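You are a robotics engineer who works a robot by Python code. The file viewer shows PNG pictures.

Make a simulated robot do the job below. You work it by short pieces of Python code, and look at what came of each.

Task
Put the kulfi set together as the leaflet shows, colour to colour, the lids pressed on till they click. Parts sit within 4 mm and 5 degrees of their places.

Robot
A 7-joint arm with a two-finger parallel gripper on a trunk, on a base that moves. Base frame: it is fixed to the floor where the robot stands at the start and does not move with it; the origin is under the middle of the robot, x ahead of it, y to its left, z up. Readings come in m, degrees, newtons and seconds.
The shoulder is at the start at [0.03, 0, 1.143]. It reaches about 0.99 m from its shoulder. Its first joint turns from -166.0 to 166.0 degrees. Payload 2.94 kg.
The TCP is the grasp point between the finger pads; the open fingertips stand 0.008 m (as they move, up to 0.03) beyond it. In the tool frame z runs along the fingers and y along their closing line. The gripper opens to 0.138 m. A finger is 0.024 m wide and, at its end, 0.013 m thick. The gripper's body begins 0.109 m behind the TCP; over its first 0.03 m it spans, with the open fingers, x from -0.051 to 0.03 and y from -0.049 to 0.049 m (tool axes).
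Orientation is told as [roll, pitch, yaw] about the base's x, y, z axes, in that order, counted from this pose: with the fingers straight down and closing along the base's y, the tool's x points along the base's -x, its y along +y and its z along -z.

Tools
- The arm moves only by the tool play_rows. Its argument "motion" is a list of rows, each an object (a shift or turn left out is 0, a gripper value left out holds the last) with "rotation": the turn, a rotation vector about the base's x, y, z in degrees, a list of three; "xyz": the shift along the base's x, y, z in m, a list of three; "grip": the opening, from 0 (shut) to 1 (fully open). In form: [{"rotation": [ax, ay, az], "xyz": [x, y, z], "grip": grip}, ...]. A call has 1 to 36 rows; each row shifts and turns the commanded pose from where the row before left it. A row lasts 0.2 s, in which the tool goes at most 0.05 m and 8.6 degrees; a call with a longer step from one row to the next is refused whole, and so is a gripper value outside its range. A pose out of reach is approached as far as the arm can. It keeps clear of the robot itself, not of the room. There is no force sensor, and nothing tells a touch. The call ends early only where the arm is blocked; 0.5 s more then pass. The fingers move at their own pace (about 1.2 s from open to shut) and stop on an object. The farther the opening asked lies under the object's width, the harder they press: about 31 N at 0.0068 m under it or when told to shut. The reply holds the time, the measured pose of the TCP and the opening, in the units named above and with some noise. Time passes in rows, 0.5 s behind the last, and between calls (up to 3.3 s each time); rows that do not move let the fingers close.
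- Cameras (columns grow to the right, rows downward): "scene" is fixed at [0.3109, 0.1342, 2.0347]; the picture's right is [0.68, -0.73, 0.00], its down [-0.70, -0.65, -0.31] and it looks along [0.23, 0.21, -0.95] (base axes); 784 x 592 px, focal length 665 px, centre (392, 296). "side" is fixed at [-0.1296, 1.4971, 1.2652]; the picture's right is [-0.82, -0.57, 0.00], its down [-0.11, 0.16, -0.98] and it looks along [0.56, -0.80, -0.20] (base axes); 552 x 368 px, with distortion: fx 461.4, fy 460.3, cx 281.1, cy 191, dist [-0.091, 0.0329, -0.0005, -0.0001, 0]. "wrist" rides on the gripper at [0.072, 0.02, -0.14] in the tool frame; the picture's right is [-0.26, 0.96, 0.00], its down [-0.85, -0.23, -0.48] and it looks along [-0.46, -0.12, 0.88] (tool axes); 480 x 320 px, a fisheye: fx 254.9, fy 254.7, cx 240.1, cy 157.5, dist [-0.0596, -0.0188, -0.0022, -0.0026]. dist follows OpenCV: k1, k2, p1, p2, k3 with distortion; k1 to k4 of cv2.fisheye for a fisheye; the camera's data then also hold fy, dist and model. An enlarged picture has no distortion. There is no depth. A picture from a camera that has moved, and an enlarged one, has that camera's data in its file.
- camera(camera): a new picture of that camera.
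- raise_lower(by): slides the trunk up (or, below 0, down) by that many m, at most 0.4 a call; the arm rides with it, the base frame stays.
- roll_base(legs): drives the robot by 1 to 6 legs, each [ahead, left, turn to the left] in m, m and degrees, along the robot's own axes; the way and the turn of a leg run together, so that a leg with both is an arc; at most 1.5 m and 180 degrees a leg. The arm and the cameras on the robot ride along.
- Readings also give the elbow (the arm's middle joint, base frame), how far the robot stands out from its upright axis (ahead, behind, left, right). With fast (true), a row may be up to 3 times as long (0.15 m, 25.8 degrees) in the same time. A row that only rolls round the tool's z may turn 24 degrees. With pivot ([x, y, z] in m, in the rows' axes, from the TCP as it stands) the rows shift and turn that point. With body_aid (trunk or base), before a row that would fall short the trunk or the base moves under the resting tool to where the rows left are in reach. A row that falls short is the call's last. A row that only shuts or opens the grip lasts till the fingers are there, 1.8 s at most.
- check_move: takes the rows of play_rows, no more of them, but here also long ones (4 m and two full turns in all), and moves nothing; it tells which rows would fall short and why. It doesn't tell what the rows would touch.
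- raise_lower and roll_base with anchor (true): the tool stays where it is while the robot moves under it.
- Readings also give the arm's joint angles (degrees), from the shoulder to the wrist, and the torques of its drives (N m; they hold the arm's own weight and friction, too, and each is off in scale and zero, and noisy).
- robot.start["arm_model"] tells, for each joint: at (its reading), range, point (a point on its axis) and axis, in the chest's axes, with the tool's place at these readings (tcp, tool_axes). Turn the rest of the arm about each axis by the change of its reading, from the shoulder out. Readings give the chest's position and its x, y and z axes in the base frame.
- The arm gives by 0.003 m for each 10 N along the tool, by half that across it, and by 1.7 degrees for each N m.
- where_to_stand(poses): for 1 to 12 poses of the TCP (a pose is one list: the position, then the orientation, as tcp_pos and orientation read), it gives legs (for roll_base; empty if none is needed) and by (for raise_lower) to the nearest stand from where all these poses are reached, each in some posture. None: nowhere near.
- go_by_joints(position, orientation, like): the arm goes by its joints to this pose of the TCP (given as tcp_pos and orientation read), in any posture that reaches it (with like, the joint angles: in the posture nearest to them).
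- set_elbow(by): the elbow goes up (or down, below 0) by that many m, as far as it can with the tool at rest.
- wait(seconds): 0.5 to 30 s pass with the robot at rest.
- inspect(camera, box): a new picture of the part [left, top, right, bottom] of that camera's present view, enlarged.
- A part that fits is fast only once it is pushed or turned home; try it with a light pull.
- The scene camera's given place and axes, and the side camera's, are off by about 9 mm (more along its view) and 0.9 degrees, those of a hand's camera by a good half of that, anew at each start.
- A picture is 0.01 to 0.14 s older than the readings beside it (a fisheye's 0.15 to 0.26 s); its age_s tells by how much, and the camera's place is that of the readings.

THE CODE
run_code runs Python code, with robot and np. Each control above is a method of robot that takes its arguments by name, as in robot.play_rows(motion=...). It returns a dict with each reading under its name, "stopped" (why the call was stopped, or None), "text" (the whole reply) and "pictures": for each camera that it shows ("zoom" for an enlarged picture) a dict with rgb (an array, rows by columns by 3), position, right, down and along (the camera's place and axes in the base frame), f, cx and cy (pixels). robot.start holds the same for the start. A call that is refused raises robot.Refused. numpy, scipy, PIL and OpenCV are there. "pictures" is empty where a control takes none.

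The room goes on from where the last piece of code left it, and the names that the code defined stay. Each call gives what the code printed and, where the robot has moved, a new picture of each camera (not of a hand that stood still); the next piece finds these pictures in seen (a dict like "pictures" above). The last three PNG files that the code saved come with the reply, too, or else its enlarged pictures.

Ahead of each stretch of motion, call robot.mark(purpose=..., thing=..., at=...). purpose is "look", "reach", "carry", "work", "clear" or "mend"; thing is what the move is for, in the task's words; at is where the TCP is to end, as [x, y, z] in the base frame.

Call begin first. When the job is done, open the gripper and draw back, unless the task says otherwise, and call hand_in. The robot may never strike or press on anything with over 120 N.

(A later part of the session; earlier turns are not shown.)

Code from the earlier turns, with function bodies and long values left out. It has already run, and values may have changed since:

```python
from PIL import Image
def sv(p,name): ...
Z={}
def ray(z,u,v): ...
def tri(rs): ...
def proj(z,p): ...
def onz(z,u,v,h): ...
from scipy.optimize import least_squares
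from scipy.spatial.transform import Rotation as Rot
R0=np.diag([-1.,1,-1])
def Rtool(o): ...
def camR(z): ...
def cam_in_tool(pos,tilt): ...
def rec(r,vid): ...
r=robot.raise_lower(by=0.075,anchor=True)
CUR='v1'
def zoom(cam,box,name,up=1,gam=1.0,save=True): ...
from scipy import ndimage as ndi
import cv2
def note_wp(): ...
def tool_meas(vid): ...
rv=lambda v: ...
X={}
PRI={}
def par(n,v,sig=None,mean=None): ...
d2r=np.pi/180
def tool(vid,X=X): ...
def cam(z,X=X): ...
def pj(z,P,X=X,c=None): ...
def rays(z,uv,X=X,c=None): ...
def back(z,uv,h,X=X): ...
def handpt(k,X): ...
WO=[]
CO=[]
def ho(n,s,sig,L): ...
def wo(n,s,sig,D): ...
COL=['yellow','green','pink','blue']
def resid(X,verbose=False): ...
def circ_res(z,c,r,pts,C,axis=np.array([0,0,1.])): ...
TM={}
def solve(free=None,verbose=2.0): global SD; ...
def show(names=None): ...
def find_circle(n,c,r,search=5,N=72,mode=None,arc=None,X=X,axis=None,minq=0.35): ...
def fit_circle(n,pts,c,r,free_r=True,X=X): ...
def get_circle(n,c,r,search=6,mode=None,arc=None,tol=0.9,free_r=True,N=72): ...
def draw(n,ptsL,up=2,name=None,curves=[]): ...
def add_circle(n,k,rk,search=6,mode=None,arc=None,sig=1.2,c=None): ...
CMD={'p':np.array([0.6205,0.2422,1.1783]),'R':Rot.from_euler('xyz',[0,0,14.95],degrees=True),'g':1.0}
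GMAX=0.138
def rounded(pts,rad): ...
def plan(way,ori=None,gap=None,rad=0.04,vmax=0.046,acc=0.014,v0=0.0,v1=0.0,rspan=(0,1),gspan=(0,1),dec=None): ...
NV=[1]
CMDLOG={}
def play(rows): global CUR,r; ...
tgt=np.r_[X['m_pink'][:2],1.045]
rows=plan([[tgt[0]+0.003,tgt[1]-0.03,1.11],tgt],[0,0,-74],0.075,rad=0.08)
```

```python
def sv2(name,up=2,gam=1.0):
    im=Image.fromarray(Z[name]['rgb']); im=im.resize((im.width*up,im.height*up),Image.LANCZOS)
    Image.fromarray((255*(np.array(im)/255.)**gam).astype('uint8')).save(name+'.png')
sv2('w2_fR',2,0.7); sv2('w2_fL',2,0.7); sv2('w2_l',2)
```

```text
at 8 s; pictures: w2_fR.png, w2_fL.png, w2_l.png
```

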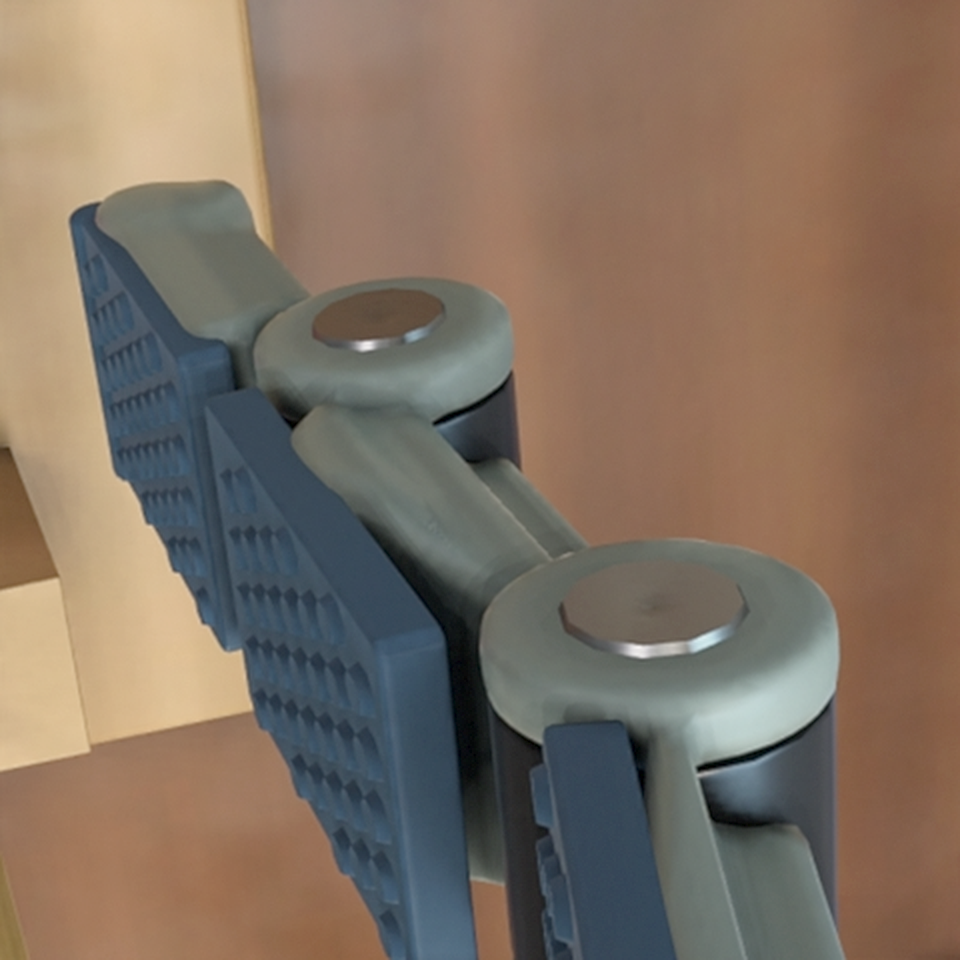

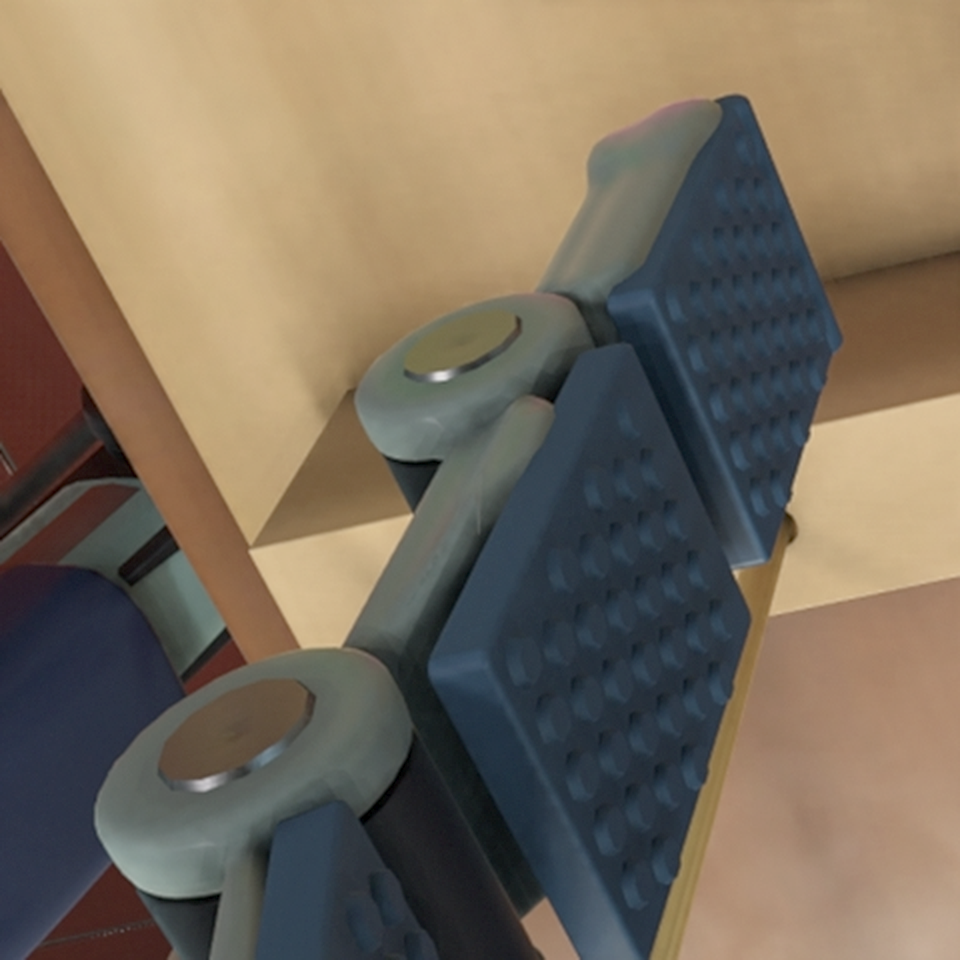

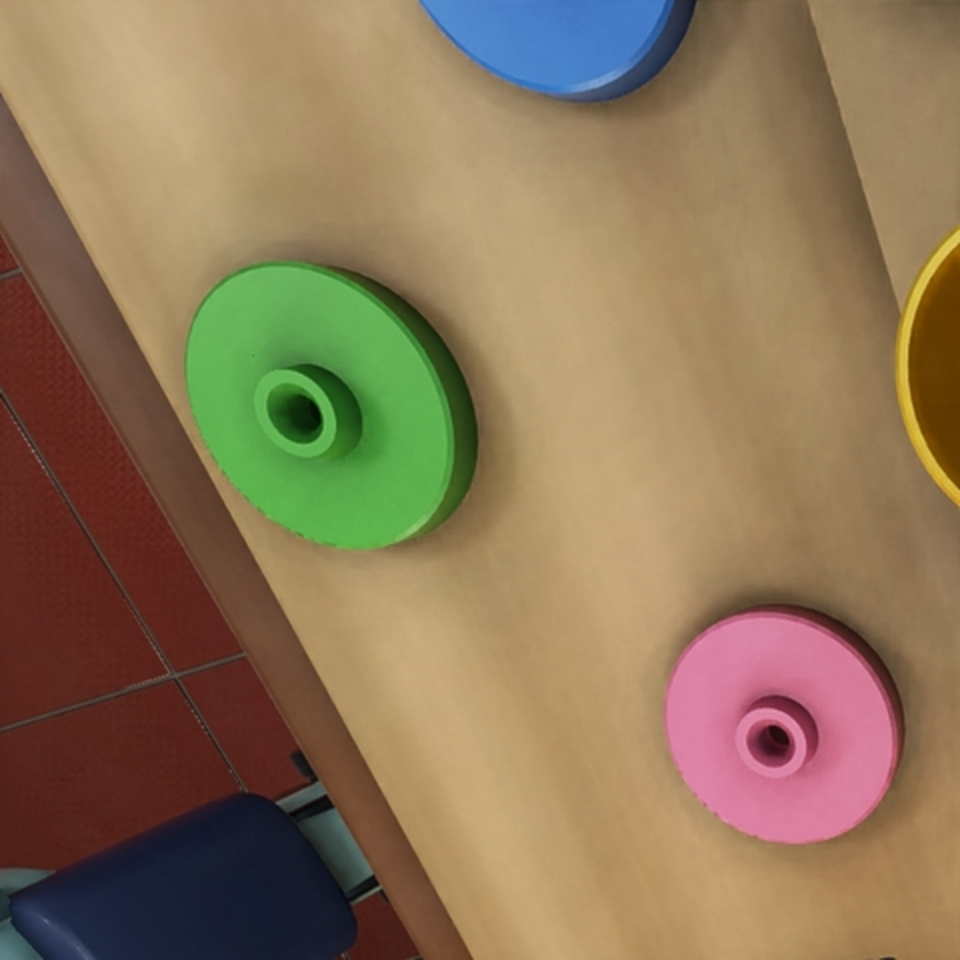

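```python
_hp=handpt
def handpt(k,X):
    if isinstance(k[-1],str) and k[-1].startswith('F'):
        p=_hp(k[:-1],X); d=X[k[-1]]; return p+np.array([0,np.sign(p[1])*d[0],d[1]])
    return _hp(k,X)
par('F2',[-(0.1379-0.0746)/2,0.019],[0.0002,0.01])
ho('w2_fR',2,1.0,[(('cap1',1,'F2'),(378,315)),(('cap2',1,'F2'),(653,603))])
ho('w2_fL',2,1.0,[(('cap1',-1,'F2'),(462,341)),(('cap2',-1,'F2'),(236,731))])
ho('w2_fR',2,3.0,[(('tip',1,1,'F2'),(70,214)),(('tip',-1,1,'F2'),(115,478)),(('rear',1,1,'F2'),(180,357)),(('rear',-1,1,'F2'),(225,651))])
ho('w2_fL',2,3.0,[(('tip',1,-1,'F2'),(746,95)),(('tip',-1,-1,'F2'),(843,342)),(('rear',1,-1,'F2'),(649,291)),(('rear',-1,-1,'F2'),(768,562))])
ho('s2_g',2,0.8,[(('cap2',1,'F2'),(320,125)),(('cap1',1,'F2'),(326,271)),(('cap2',-1,'F2'),(689,141)),(('cap1',-1,'F2'),(685,291))])
wo('w2_m',2,1.0,{'l_pink':(264,697)})
wo('w2_l',2,1.0,{'l_pink':(771,742),'l_green':(294,413)})
wo('w2_s',2,1.0,{'s0':(787,639),'s1':(445,704),'s2':(120,764),'h0':(701,292),'h1':(456,345)})
wo('w2_fL',2,1.5,{'sblk_d':(250,549)})
solve(verbose=3)
for c in['pink','yellow']: add_circle('w2_m','m_'+c,'Rrim',5,'up',sig=1.5)
solve(); show()
```

```text
cost 87.8 n 1129
wr_fR ('cap2', 1) [6.2 0.8]
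si_grip2 ('tip', 1, -1) [-4.   0.1]
w2_m m_pink 72 d [ 0.2 -0. ] r 21.03 rms 0.05
w2_m m_yellow 72 d [0.2 0.2] r 21.05 rms 0.04
cost 90.3 n 1273
wr_fR2 ('tip', -1, 1) [ 3.1 -6.4]
wr_fR ('cap2', 1) [6.1 0.6]
si_grip2 ('tip', 1, -1) [-4.   0.1]
w2_fR ('tip', -1, 1, 'F2') [ 4.3 -6.1]
scene [ 0.7 -3.5  7.5] [-1.4   0.58  0.02] sd [1.3 1.2 1.6] [0.07 0.08 0.06]
side [  0.3 -11.   -6.2] [-0.29 -0.22 -0.53] sd [2.1 2.1 2. ] [0.06 0.08 0.07]
wrist [ 3.9 -4.3 -4.4] [-0.19 -0.02  0.04] sd [0.3 0.2 0.6] [0.06 0.08 0.05]
pad [ 0.0119  0.07    0.0081 -0.0253] sd [0.1 0.2 0.5 0.6]
cap [ 0.0134  0.0827 -0.0292  0.0836 -0.0691] sd [0.2 0.2 0.6 0.2 0.6]
sA [-0.021   0.0467 -0.1647] sd [0.4 0.4 0.7]
sB [ 0.021   0.0467 -0.1645] sd [0.4 0.4 0.7]
sC [-0.0211  0.0469 -0.1226] sd [0.4 0.4 0.7]
sD [ 0.0211  0.0467 -0.1224] sd [0.4 0.4 0.7]
l_yellow [0.415  0.6988 0.8902] sd [0.8 0.9 0.9]
l_blue [0.4813 0.6365 0.8902] sd [0.7 0.8 0.9]
l_green [0.4197 0.5542 0.8902] sd [0.7 0.7 0.9]
l_pink [0.5084 0.4871 0.8901] sd [0.6 0.6 0.9]
s0 [0.6418 0.4044 1.0188] sd [0.5 0.6 0.8]
s1 [0.5888 0.3902 1.0188] sd [0.5 0.5 0.8]
s2 [0.5356 0.3761 1.0188] sd [0.5 0.5 0.8]
s3 [0.4823 0.362  1.0187] sd [0.5 0.5 0.8]
h1 [0.5888 0.3903 0.9137] sd [0.6 0.6 0.8]
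h2 [0.5355 0.376  0.9137] sd [0.6 0.6 0.8]
h3 [0.4823 0.3621 0.9137] sd [0.6 0.6 0.8]
blk_c [0.5799 0.445  0.8952] sd [0.6 0.6 1. ]
blk_cb [0.5799 0.4458 0.8684] sd [0.6 0.7 1. ]
sblk_c [0.4675 0.3425 0.9137] sd [0.6 0.6 0.8]
sblk_d [0.4595 0.3712 0.9137] sd [0.6 0.6 0.8]
h0 [0.6422 0.4046 0.9137] sd [0.6 0.6 0.8]
rk1 [0.6166 0.13   0.9258] sd [0.6 0.6 0.9]
rk2 [0.6838 0.1538 0.9258] sd [0.7 0.6 0.9]
rk3 [ 0.7166 -0.1523  0.9258] sd [0.8 0.9 0.9]
rk4 [ 0.784  -0.1283  0.9258] sd [0.9 0.9 1. ]
r_yellow [0.664  0.1026 0.927 ] sd [0.6 0.5 0.9]
m_yellow [0.5792 0.5633 0.9691] sd [0.5 0.6 0.8]
r_green [0.6882 0.0347 0.927 ] sd [0.6 0.6 0.9]
m_green [0.539  0.7145 0.9691] sd [0.7 0.8 0.8]
r_pink [ 0.7122 -0.033   0.927 ] sd [0.7 0.7 0.9]
m_pink [0.5993 0.4876 0.9691] sd [0.5 0.5 0.8]
r_blue [ 0.7363 -0.1009  0.927 ] sd [0.7 0.8 0.9]
m_blue [0.5591 0.6389 0.9691] sd [0.6 0.7 0.8]
Tv0 [-0.4  0.1 -0. ] [ 0.03 -0.07  0.08] sd [0.5 0.5 0.5] [0.07 0.07 0.08]
Tv1 [ 0.2  0.3 -0.4] [-0.03  0.11 -0.04] sd [0.4 0.4 0.4] [0.06 0.08 0.06]
Rring [0.031] sd [0.1]
Rrim [0.021] sd [0.]
F2 [-0.0316  0.0192] sd [0.1 0.2]
Tv2 [ 0.2 -0.2  0.5] [-0.06  0.04  0.04] sd [0.5 0.5 0.5] [0.09 0.08 0.07]
at 8 s; pictures: none, as the robot has not moved
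```

```python
p,R=tool('v2'); print(p,Rot.from_matrix(R@R0).as_euler('xyz',degrees=True),p-CMD['p'])
CMD['p']=p.copy(); CMD['R']=Rot.from_euler('xyz',[0,0,-74.25],degrees=True)
tgt=np.r_[X['m_pink'][:2],0.973]
rows=plan([tgt],acc=0.010)+[{'grip':0.038/GMAX}]
robot.mark(purpose='reach',thing='pink mould',at=tgt.tolist())
play(rows)
zoom('wrist',[185,85,345,245],'w3_m',2)
zoom('side',[220,175,330,249],'s3_g',2,0.75);
```

```text
[0.59779213 0.48960707 1.04405145] [-2.27081770e-01 -6.17658915e-02 -7.42888660e+01] [-0.00130311  0.00307561 -0.00094855]
v3 None tcp [0.6017, 0.4859, 0.973] [-0.2, -0.1, -74.4] gap 0.0454 q [-21.6, 37.5, -4.0, 100.4, 3.6, 42.6, 104.9] chest [0.1509, 0.2007, 1.2159] t 10.5
   cmd [0.5993 0.4876 0.973 ] [  0.     0.   -74.25] err mm [ 2.4 -1.7  0. ] tq [-0.62, -22.03, 0.99, -6.39, -0.01, 0.08, 0.2] rows 7
at 11 s; pictures: scene, wrist, side, w3_m.png, s3_g.png
```

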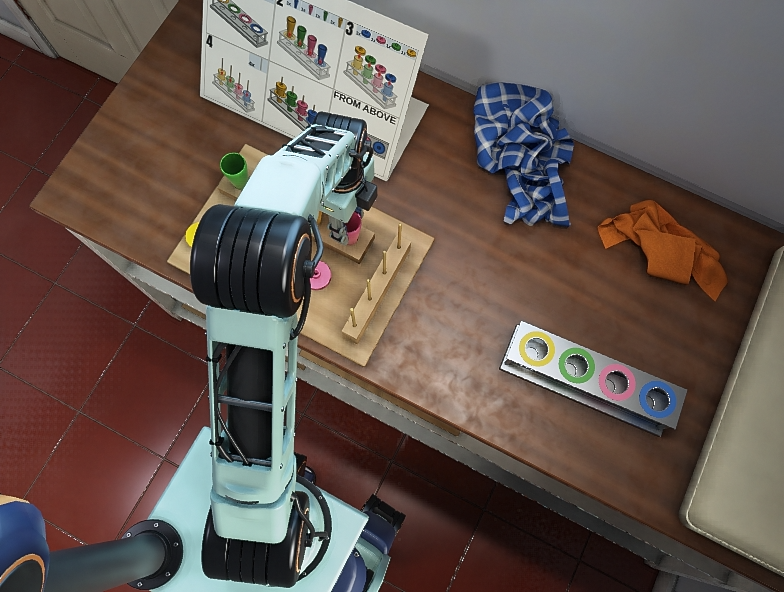

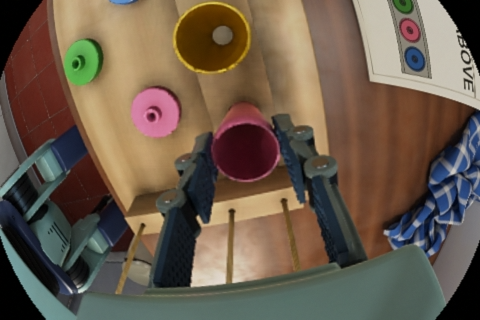

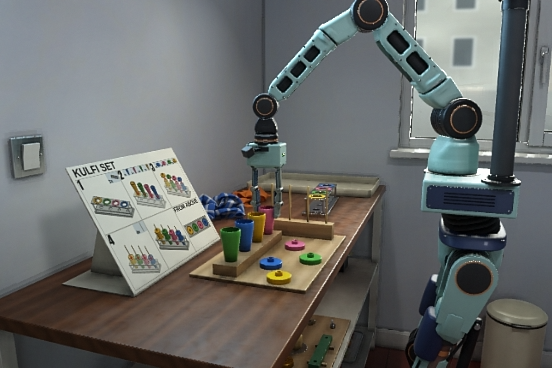

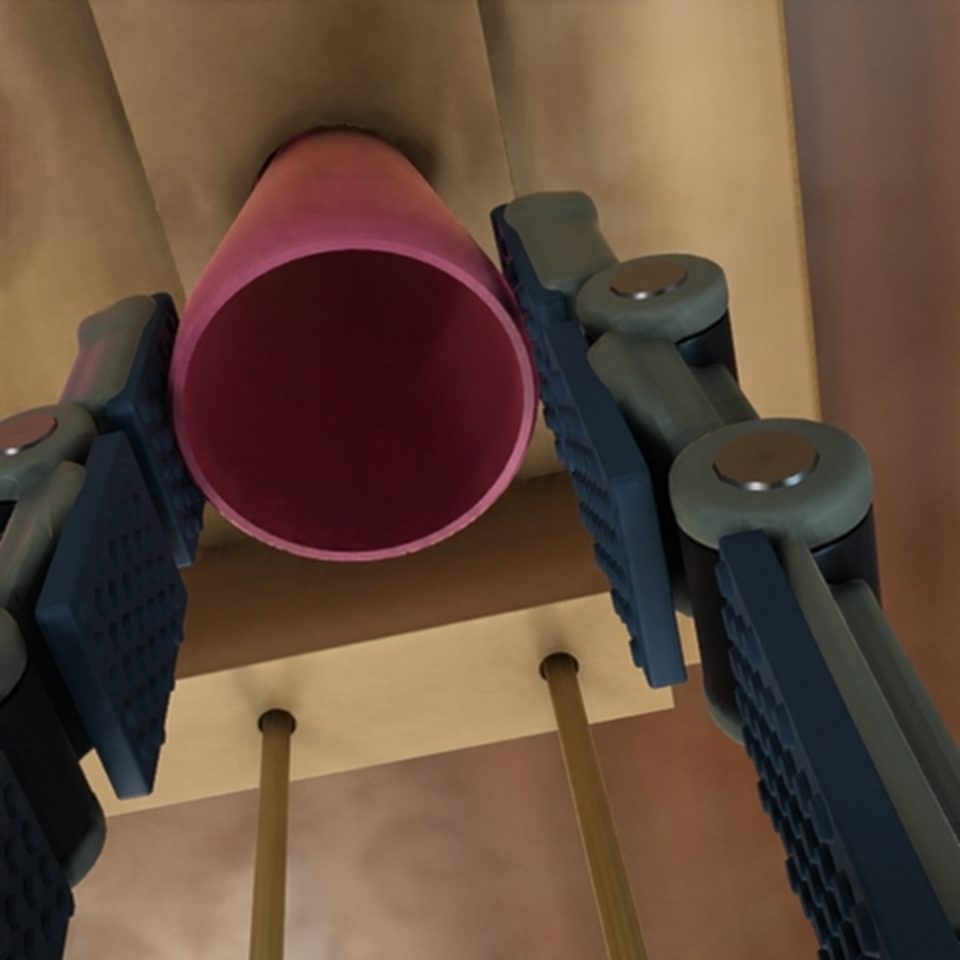

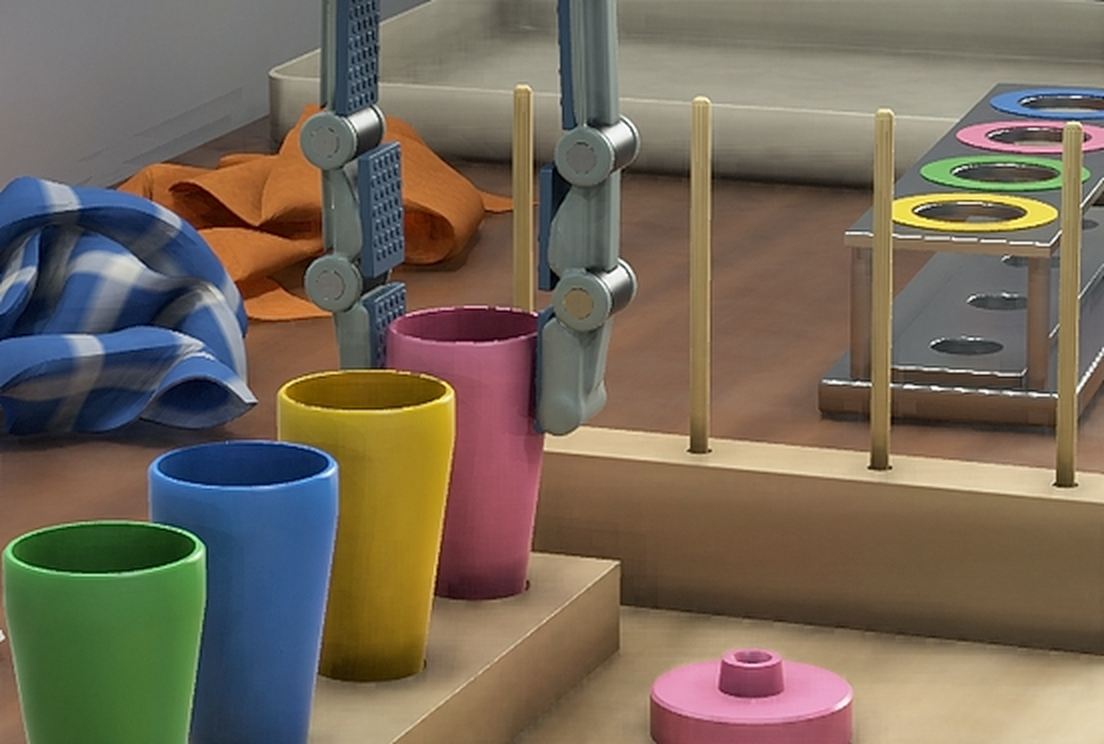

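```python
zoom('wrist',[125,0,265,140],'w3_y',save=False); zoom('wrist',[55,25,185,140],'w3_l',save=False)
note_wp(); TM['v3']=tool_meas('v3'); par('Tv3',np.zeros(6),[0.0006]*3+[0.1*d2r]*3)
add_circle('w3_y','m_yellow','Rrim',8,'up',sig=1.5)
par('F3',[-(0.1379-0.0454)/2,0.022],[0.0015,0.01])
ho('w3_m',2,1.0,[(('cap1',1,'F3'),(648,274)),(('cap2',1,'F3'),(766,458))])
ho('s3_g',2,0.8,[(('cap2',1,'F3'),(324,141)),(('cap1',1,'F3'),(330,286)),(('cap2',-1,'F3'),(581,157)),(('cap1',-1,'F3'),(578,303))])
wo('w3_m',2,1.2,{'h0':(559,668),'h1':(277,722)})
solve(); show(['wrist','F3','Tv2','Tv3'])
for v in('v2','v3'):
    p,R=tool(v); print(v,p.round(4),Rot.from_matrix(R@R0).as_euler('xyz',degrees=True).round(2))
g=get_circle('w3_m',X['m_pink'],0.021,12,'up'); print(g[1:],g[1]-X['m_pink']); p,R=tool('v3'); print('in hand',R.T@(g[1]-p))
```

```text
w3_y m_yellow 72 d [ 1.1 -1.3] r 20.94 rms 0.1
cost 95.8 n 1369
wr_fR2 ('tip', -1, 1) [ 3.3 -6.4]
wr_fR ('cap2', 1) [6.4 0.8]
si_grip2 ('tip', 1, -1) [-4.   0.1]
w2_fR ('tip', -1, 1, 'F2') [ 4.3 -6.2]
wrist [ 3.9 -4.2 -4.3] [-0.18 -0.03  0.05] sd [0.3 0.2 0.6] [0.06 0.08 0.05]
F3 [-0.0466  0.0216] sd [0.2 0.3]
Tv2 [ 0.6 -0.7  0.4] [-0.06  0.04  0.03] sd [0.4 0.5 0.4] [0.09 0.08 0.07]
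Tv3 [-0.7  0.7  0.2] [ 0.01 -0.03  0.  ] sd [0.4 0.5 0.4] [0.09 0.09 0.08]
v2 [0.5982 0.4891 1.044 ] [-2.30e-01 -7.00e-02 -7.43e+01]
v3 [0.6008 0.4875 0.9733] [ -0.25  -0.13 -74.41]
(array([0.60074448, 0.48758989, 0.96912151]), np.float64(0.020989890634491814), np.float64(0.1972475989368073)) [0.00107871 0.0004797  0.        ]
in hand [1.21397499e-04 2.14035223e-06 4.21401843e-03]
at 11 s; pictures: 060_zoom.png, 061_zoom.png
```

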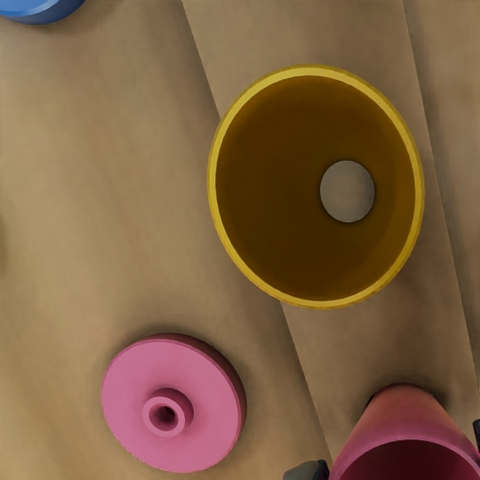

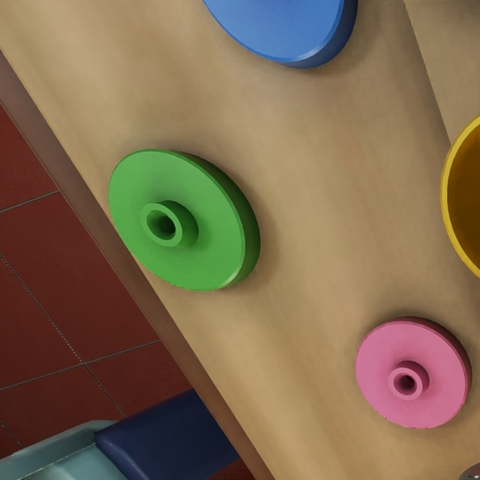

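```python
CMD['p']=CMD['p']+np.array([0.001,-0.0003,0])
YAWR=-70.45
def pts_of(rows): return CMD['p']+np.cumsum([w.get('xyz',[0,0,0]) for w in rows],axis=0)
p0=CMD['p'].copy(); tgt=np.r_[X['r_pink'][:2],1.06]
mid=p0+(tgt-p0)*0.35; 
rows=plan([[p0[0],p0[1],1.152],[mid[0],mid[1],1.152],[tgt[0],tgt[1],1.11],tgt],[0,0,YAWR],rad=[0.05,0.05,0.05],rspan=(0.25,0.85),dec=0.008)
print(pts_of(rows).round(3)); print(robot.check_move(motion=rows)['text'])
robot.mark(purpose='carry',thing='pink mould',at=tgt.tolist())
play(rows)
zoom('wrist',[165,20,325,190],'w4_m',2)
zoom('side',[270,135,385,215],'s4_g',2,0.75);
```

```text
[[ 0.6    0.487  0.981]
 [ 0.6    0.487  1.002]
 [ 0.6    0.487  1.036]
 [ 0.6    0.487  1.079]
 [ 0.601  0.485  1.123]
 [ 0.607  0.454  1.15 ]
 [ 0.617  0.411  1.152]
 [ 0.626  0.368  1.152]
 [ 0.635  0.325  1.151]
 [ 0.644  0.282  1.149]
 [ 0.654  0.24   1.144]
 [ 0.663  0.197  1.139]
 [ 0.672  0.154  1.133]
 [ 0.681  0.112  1.128]
 [ 0.69   0.069  1.123]
 [ 0.699  0.029  1.118]
 [ 0.706 -0.004  1.111]
 [ 0.71  -0.024  1.095]
 [ 0.712 -0.032  1.077]
 [ 0.712 -0.033  1.065]
 [ 0.712 -0.033  1.06 ]]
every row is in reach
v4 None tcp [0.713, -0.0346, 1.0613] [-0.3, -0.2, -70.2] gap 0.0423 q [30.2, 41.6, -14.4, 77.4, 10.6, 62.3, 38.9] chest [0.1502, 0.2009, 1.2187] t 15.1
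   cmd [ 0.7122 -0.0333  1.06  ] [  0.     0.   -70.45] err mm [ 0.8 -1.3  1.3] tq [-0.44, -25.12, 0.05, -7.68, 0.02, 0.05, 0.16] rows 21
at 15 s; pictures: scene, wrist, side, w4_m.png, s4_g.png
```

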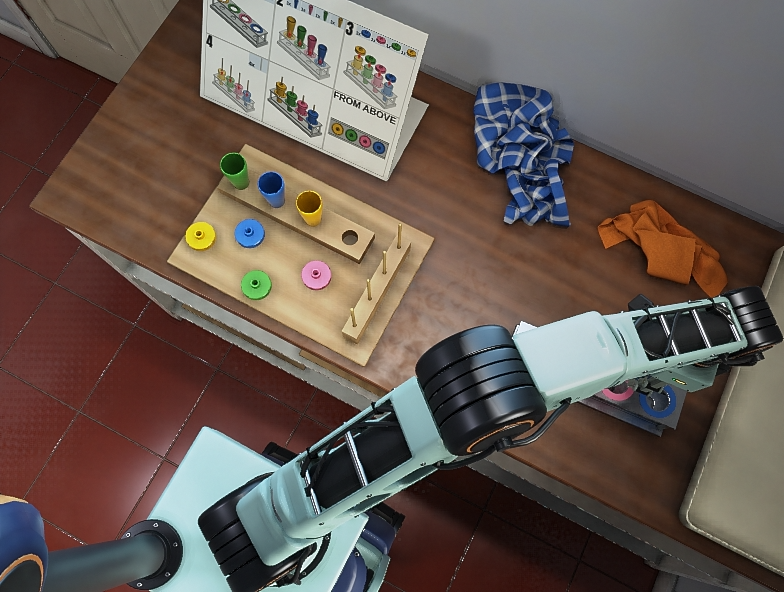

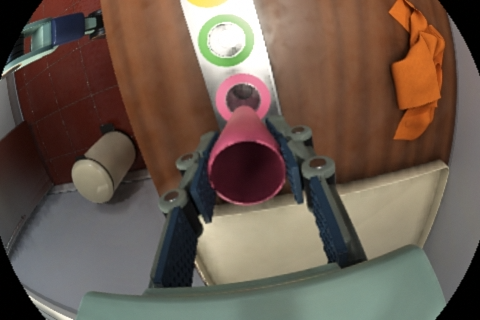

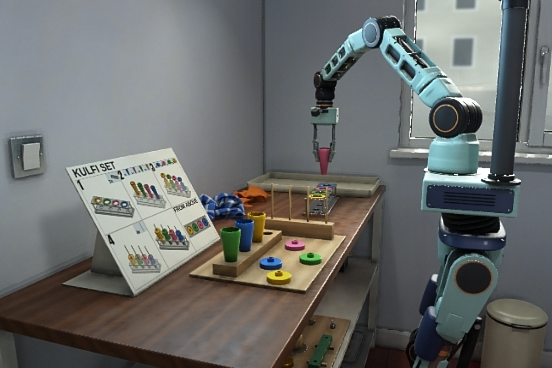

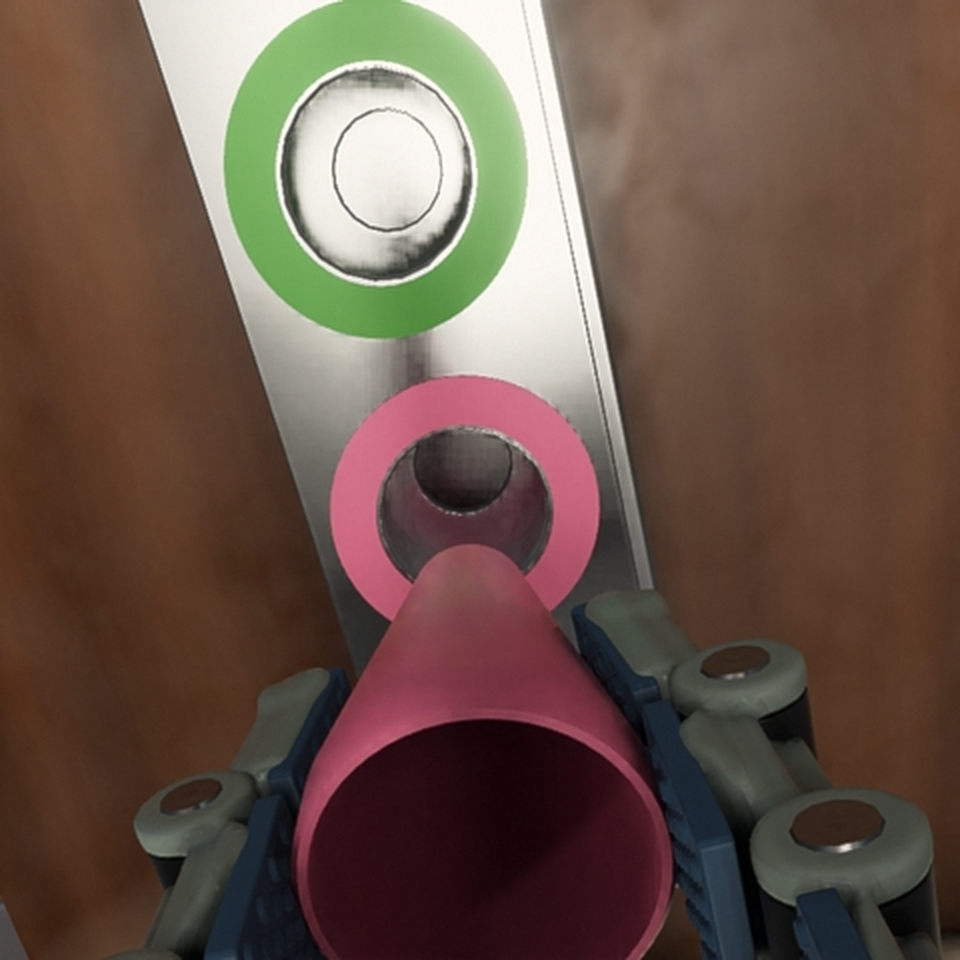

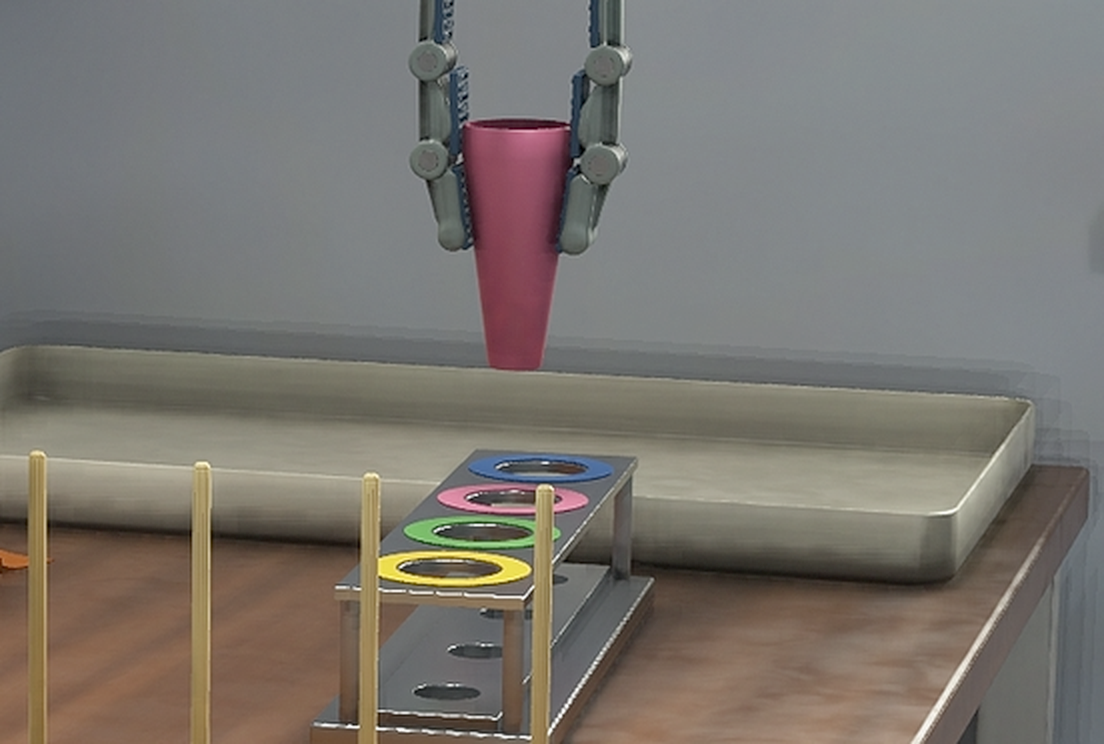

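```python
zoom('wrist',[185,95,315,215],'w4_r',2)
zoom('side',[280,135,372,196],'s4_m',2,0.8)
note_wp(); TM['v4']=tool_meas('v4'); par('Tv4',np.zeros(6),[0.0006]*3+[0.1*d2r]*3)
add_circle('w4_m','r_green','Rring',8,'satdown',sig=1.5)
add_circle('w4_m','r_pink','Rring',8,'satdown',arc=(-10,230),sig=1.5)
solve(); show(['wrist','Tv4','r_pink','r_green'])
p,R=tool('v4'); print(p.round(4),Rot.from_matrix(R@R0).as_euler('xyz',degrees=True).round(2))
```

```text
w4_m r_green 63 d [-0.2 -0.5] r 30.67 rms 0.15
w4_m r_pink 72 d [-0.2 -0.4] r 30.95 rms 0.08
cost 100.4 n 1510
wr_fR2 ('tip', -1, 1) [ 3.3 -6.4]
wr_fR ('cap2', 1) [6.6 0.7]
si_grip2 ('tip', 1, -1) [-4.1  0.1]
w2_fR ('tip', -1, 1, 'F2') [ 4.4 -6.2]
wrist [ 3.8 -4.2 -4.4] [-0.17  0.02  0.06] sd [0.3 0.2 0.6] [0.06 0.07 0.04]
Tv4 [0.1 0.2 0.6] [ 0.04  0.01 -0.02] sd [0.4 0.5 0.5] [0.1  0.1  0.09]
r_pink [ 0.7121 -0.0335  0.9266] sd [0.5 0.5 0.8]
r_green [0.6881 0.0343 0.9266] sd [0.4 0.4 0.8]
[ 0.7126 -0.0335  1.0612] [ -0.19  -0.14 -70.21]
at 15 s; pictures: w4_r.png, s4_m.png
```

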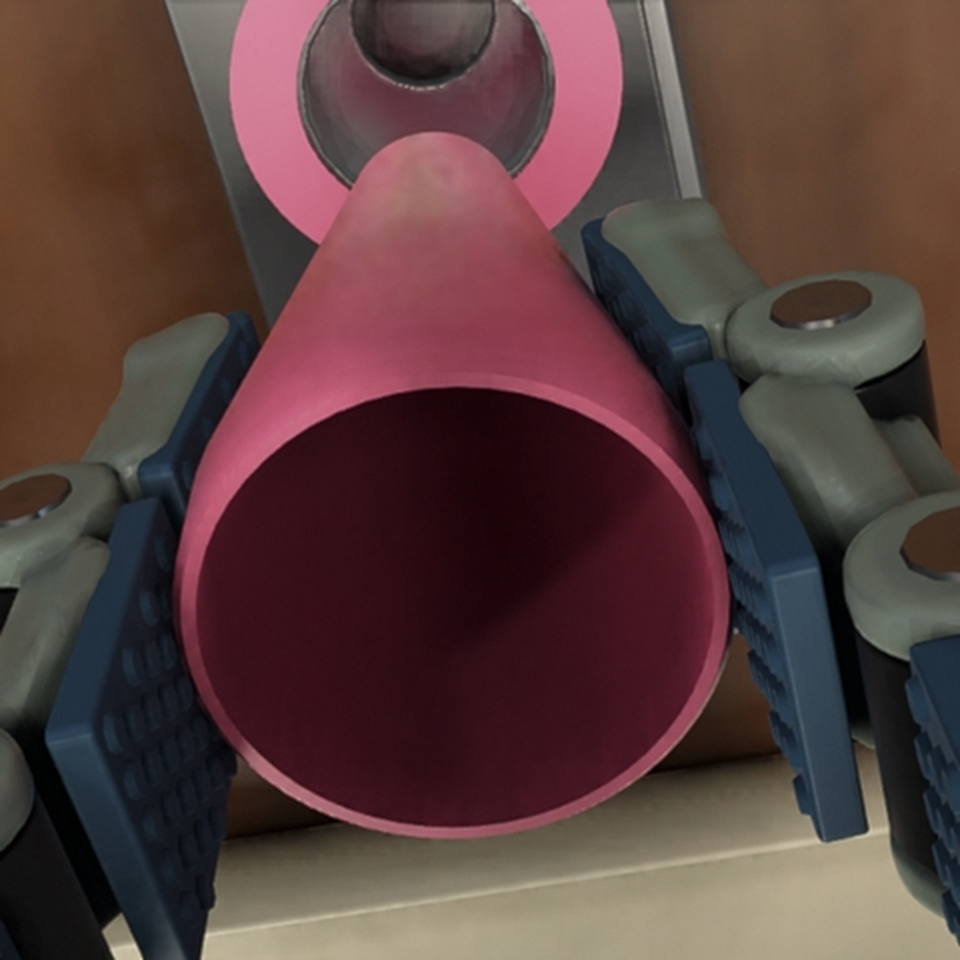

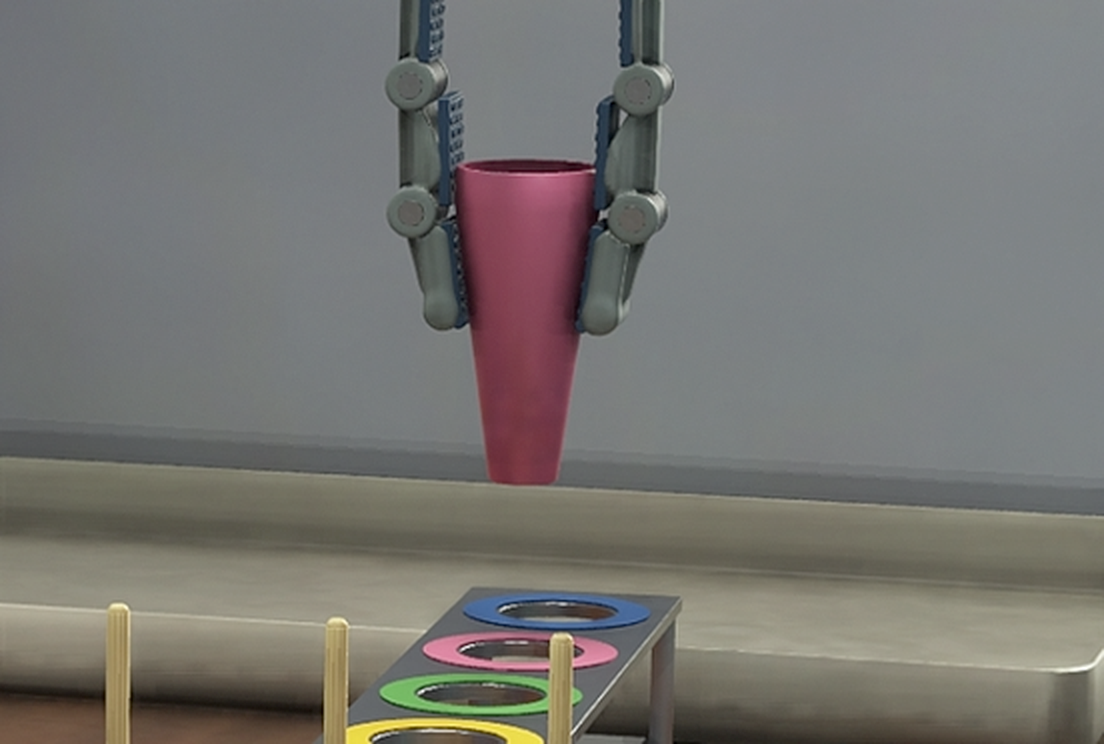

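```python
def fit_circle3(n,c,r,mode='up',search=10,arc=None,axis=np.array([0,0,1.])):
    C=cam(Z[n]); c=np.array(c,float)
    for se in(search,search/2,3):
        pts=find_circle(n,c,r,se,mode=mode,arc=arc)
        s=least_squares(lambda x:circ_res(Z[n],x,r,pts,C,axis),c,loss='cauchy',f_scale=0.7,x_scale=0.001); c=s.x
    return c,np.sqrt(np.median(s.fun**2)),pts
p,R=tool('v4')
c,e,pts=fit_circle3('w4_r',p+[0,0,0.021],0.021); print('rim',c,e,'in hand',R.T@(c-p))
def onplane(n,uv,p0,nrm):
    o,d=rays(Z[n],uv); return o+d*(((p0-o)@nrm)/(d@nrm))[:,None]
def vplane(n,uv,p0):
    o=cam(Z[n])[0]; nr=np.r_[(p0-o)[:2],0]; nr/=np.linalg.norm(nr); return onplane(n,uv,np.array(p0,float),nr)
Q=vplane('s4_m',np.array([[528,166],[523,481],[487,478],[559,480],[455,185],[600,188],[468,328],[582,332]])/2,c); print(Q.round(4))
print('bottom dia',np.linalg.norm(Q[2]-Q[3]),'top dia',np.linalg.norm(Q[4]-Q[5]),'dia at tips',np.linalg.norm(Q[6]-Q[7]))
zb=Q[1][2]
g=get_circle('w4_r',np.r_[c[:2],zb],0.0115,8,None,arc=(50,170),free_r=False); print('bottom',g[1:])
draw('w4_r',[pts,g[0]],2)
for k in('r_green','r_pink'):
    gg=get_circle('w4_m',X[k],0.0198,5,'satup',arc=(-10,230)); print(k,'inner',gg[1:])
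# lower holes, from side and scene
for k,uv in(('r_yellow',(307,269)),('r_green',(329,243))):
    print(k,vplane('si_rack',[uv],X[k]))
print('base corners',[tri([(lambda o,d:(o,d[0]))(*rays(Z[n],[uv])) for n,uv in L]) for L in[[('sc_rack',(36,272)),('si_rack',(371,300))],[('sc_rack',(103,107)),('si_rack',(220,291))]]])
zl=0.879
gg=get_circle('w4_m',np.r_[X['r_green'][:2],zl],0.0135,5,'down'); print('lower hole',gg[1:])
```

```text
rim [ 0.71259961 -0.03360334  1.08275341] 0.007755212313280704 in hand [-0.0001688  -0.00010029 -0.02157127]
[[ 0.7127 -0.0335  1.0818]
 [ 0.7125 -0.0337  0.9817]
 [ 0.7225 -0.0281  0.9825]
 [ 0.7026 -0.0392  0.9822]
 [ 0.7326 -0.0225  1.0756]
 [ 0.6929 -0.0445  1.0751]
 [ 0.7284 -0.0248  1.0304]
 [ 0.697  -0.0422  1.0296]]
bottom dia 0.02277796561729319 top dia 0.04539306043586781 dia at tips 0.035886577665388164
bottom (array([ 0.71266699, -0.0350056 ,  0.98170032]), np.float64(0.0115), np.float64(0.2388759466607545))
r_green inner (array([0.68817118, 0.03439207, 0.92655203]), np.float64(0.020569908471545103), np.float64(0.06969201635490821))
r_pink inner (array([ 0.71214633, -0.03345049,  0.92659908]), np.float64(0.020394824254914633), np.float64(0.10465904257920769))
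r_yellow [[0.66463484 0.10260134 0.87867885]]
r_green [[0.68836631 0.03448514 0.87845609]]
base corners [(array([0.60791474, 0.126915  , 0.87281992]), [np.float64(0.0002649022325919425), np.float64(0.00026490223259180835)]), (array([0.69213836, 0.15549552, 0.87223051]), [np.float64(0.00013471102046453995), np.float64(0.0001347110204647957)])]
lower hole (array([0.6883529 , 0.03449866, 0.879     ]), np.float64(0.012283472987925422), np.float64(0.13270590441480648))
at 15 s; pictures: w4_r.png
```

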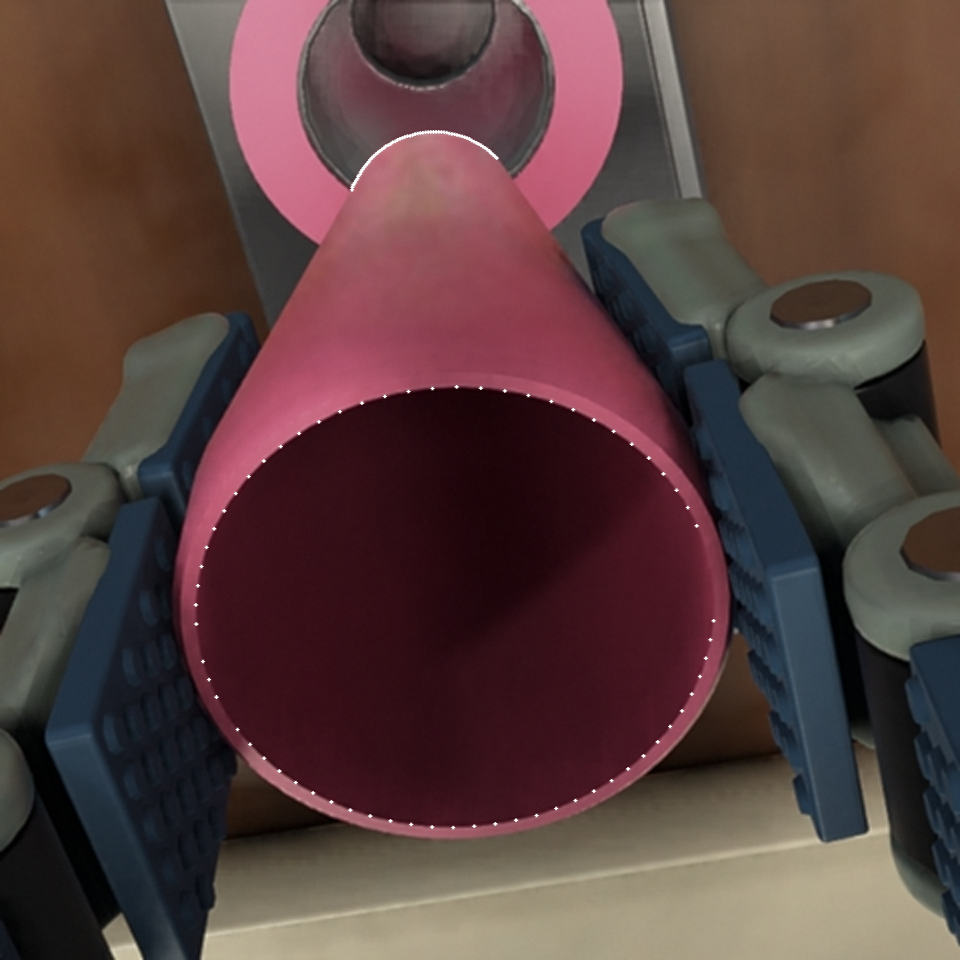

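```python
tgt=CMD['p']+np.array([-0.0003,0.0006,0]); tgt[2]=0.9605
rows=plan([tgt],vmax=0.025,acc=0.010,dec=0.004)
robot.mark(purpose='carry',thing='pink mould',at=tgt.tolist())
play(rows)
zoom('wrist',[135,0,305,215],'w5_m',2)
zoom('side',[275,163,367,224],'s5_m',2,0.7);
```

```text
v5 None tcp [0.7132, -0.0338, 0.9616] [-0.3, -0.2, -70.2] gap 0.0423 q [31.0, 49.7, -13.0, 80.5, 12.5, 51.3, 37.6] chest [0.1502, 0.2009, 1.2187] t 17.2
   cmd [ 0.7119 -0.0327  0.9605] [  0.     0.   -70.45] err mm [ 1.3 -1.1  1.1] tq [-0.51, -25.93, -0.08, -7.0, 0.02, 0.06, 0.17] rows 9
at 17 s; pictures: scene, wrist, side, w5_m.png, s5_m.png
```

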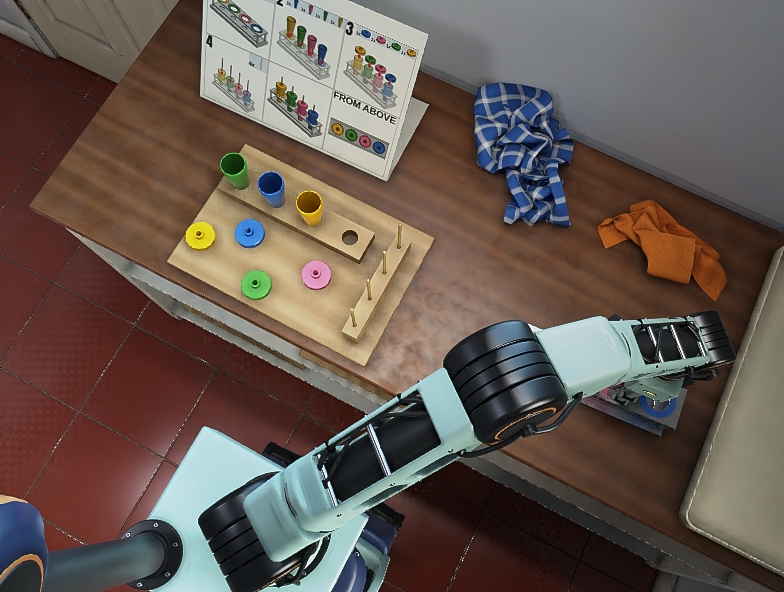

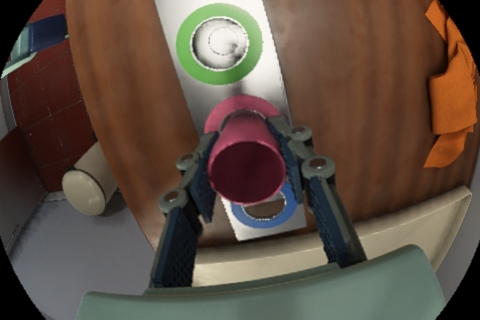

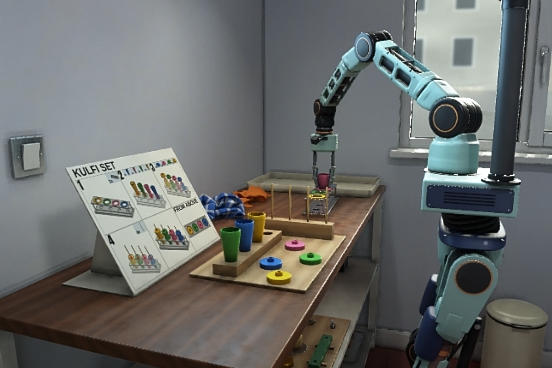

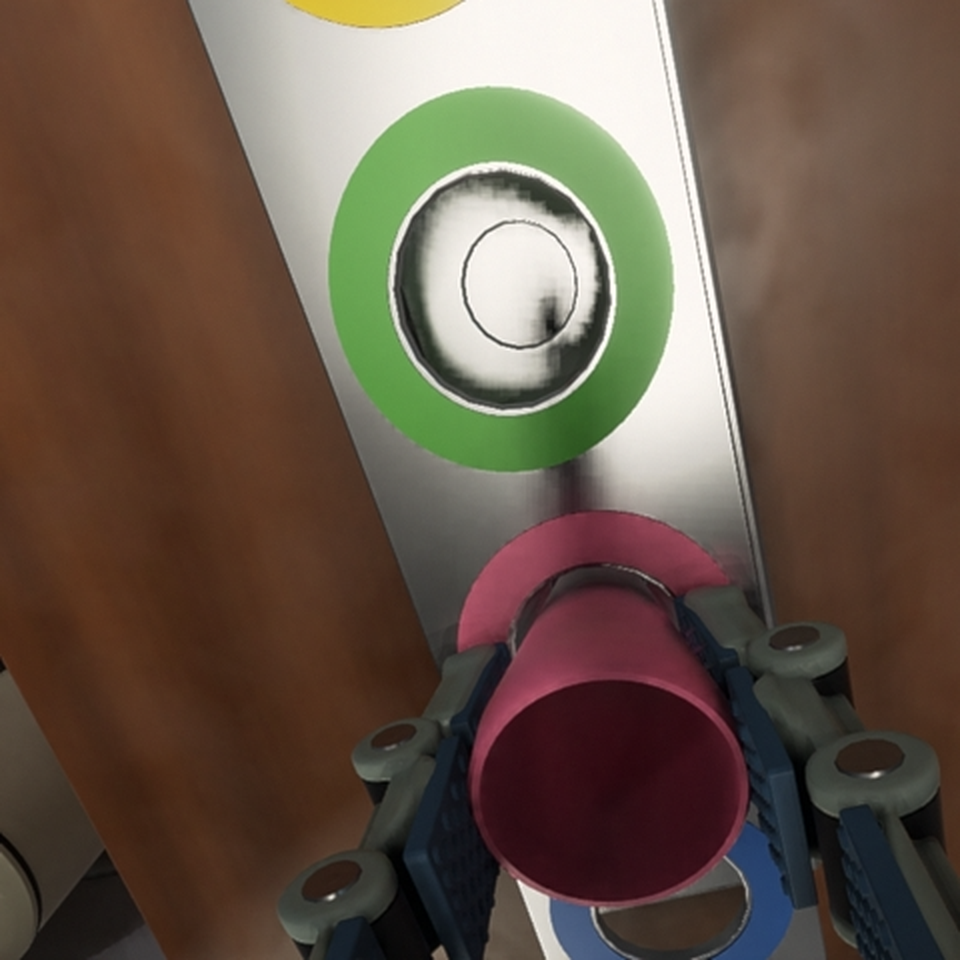

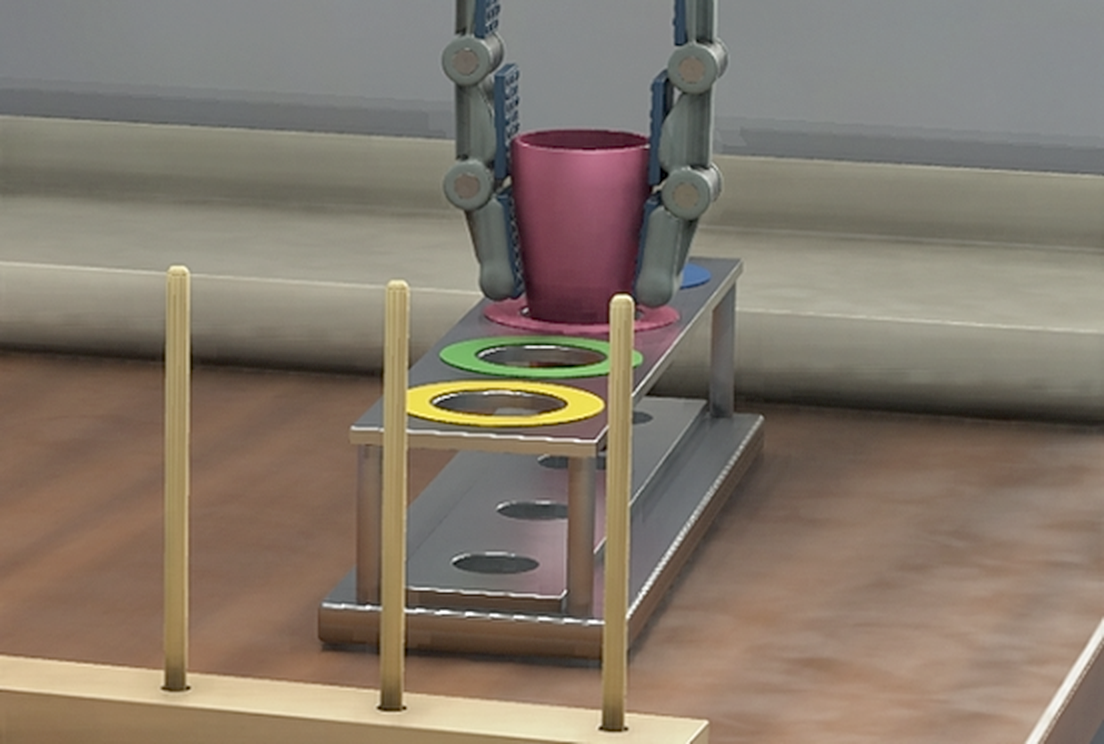

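```python
def init_view(vid):
    note_wp(); TM[vid]=tool_meas(vid)
    if 'T'+vid not in X: par('T'+vid,np.zeros(6),[0.0006]*3+[0.1*d2r]*3)
def localize(vid):
    key='T'+vid; co=[o for o in CO if Z[o[0]]['vid']==vid and Z[o[0]]['cam']=='wrist']; wo_=[o for o in WO if Z[o[0]]['vid']==vid and Z[o[0]]['cam']=='wrist']
    def f(x):
        Y=dict(X); Y[key]=x; out=[x/PRI[key][1]]
        for n,k,rk,pts,s in co: out.append(circ_res(Z[n],X[k],X[rk][0],pts,cam(Z[n],Y))/s)
        for n,k,uv,s in wo_: out.append((pj(Z[n],X[k],Y)[0]-uv)/s)
        return np.concatenate(out)
    s=least_squares(f,X[key],loss='soft_l1',f_scale=2,x_scale=0.001); X[key]=s.x
    p,R=tool(vid); print(vid,'tool',p.round(4),Rot.from_matrix(R@R0).as_euler('xyz',degrees=True).round(2),'corr',(s.x[:3]*1000).round(1),(s.x[3:]/d2r).round(2),'vs cmd',((p-CMDLOG[vid]['p'])*1000).round(1),'cost',round(s.cost,1))
    return p,R
init_view('v5')
add_circle('w5_m','r_green','Rring',8,'satdown',sig=1.5)
add_circle('w5_m','r_pink','Rring',8,'satdown',arc=(55,165),sig=1.5)
p,R=localize('v5')
c,e,pts=fit_circle3('w5_m',p+[0,0,0.021],0.021); print('rim',c,e,'in hand',R.T@(c-p),'vs ring',c-X['r_pink'])
print(vplane('s5_m',np.array([[503,300],[655,307]])/2,X['r_pink']))
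```

```text
w5_m r_green 72 d [0.3 0.5] r 30.78 rms 0.12
w5_m r_pink 72 d [0.3 0.8] r 30.85 rms 0.1
v5 tool [ 0.7126 -0.0339  0.9625] [ -0.28  -0.15 -70.16] corr [-0.3 -0.5  0.8] [ 0.01  0.01 -0.  ] vs cmd [ 0.7 -1.2  2. ] cost 2.0
rim [ 0.71271895 -0.03410377  0.98398832] 0.01928460620661019 in hand [-3.05639408e-04 -8.56097216e-05 -2.14508423e-02] vs ring [ 0.00064874 -0.00061225  0.05738924]
[[ 0.73388466 -0.02143047  0.93075787]
 [ 0.69159357 -0.0448129   0.92935151]]
at 17 s; pictures: none, as the robot has not moved
```

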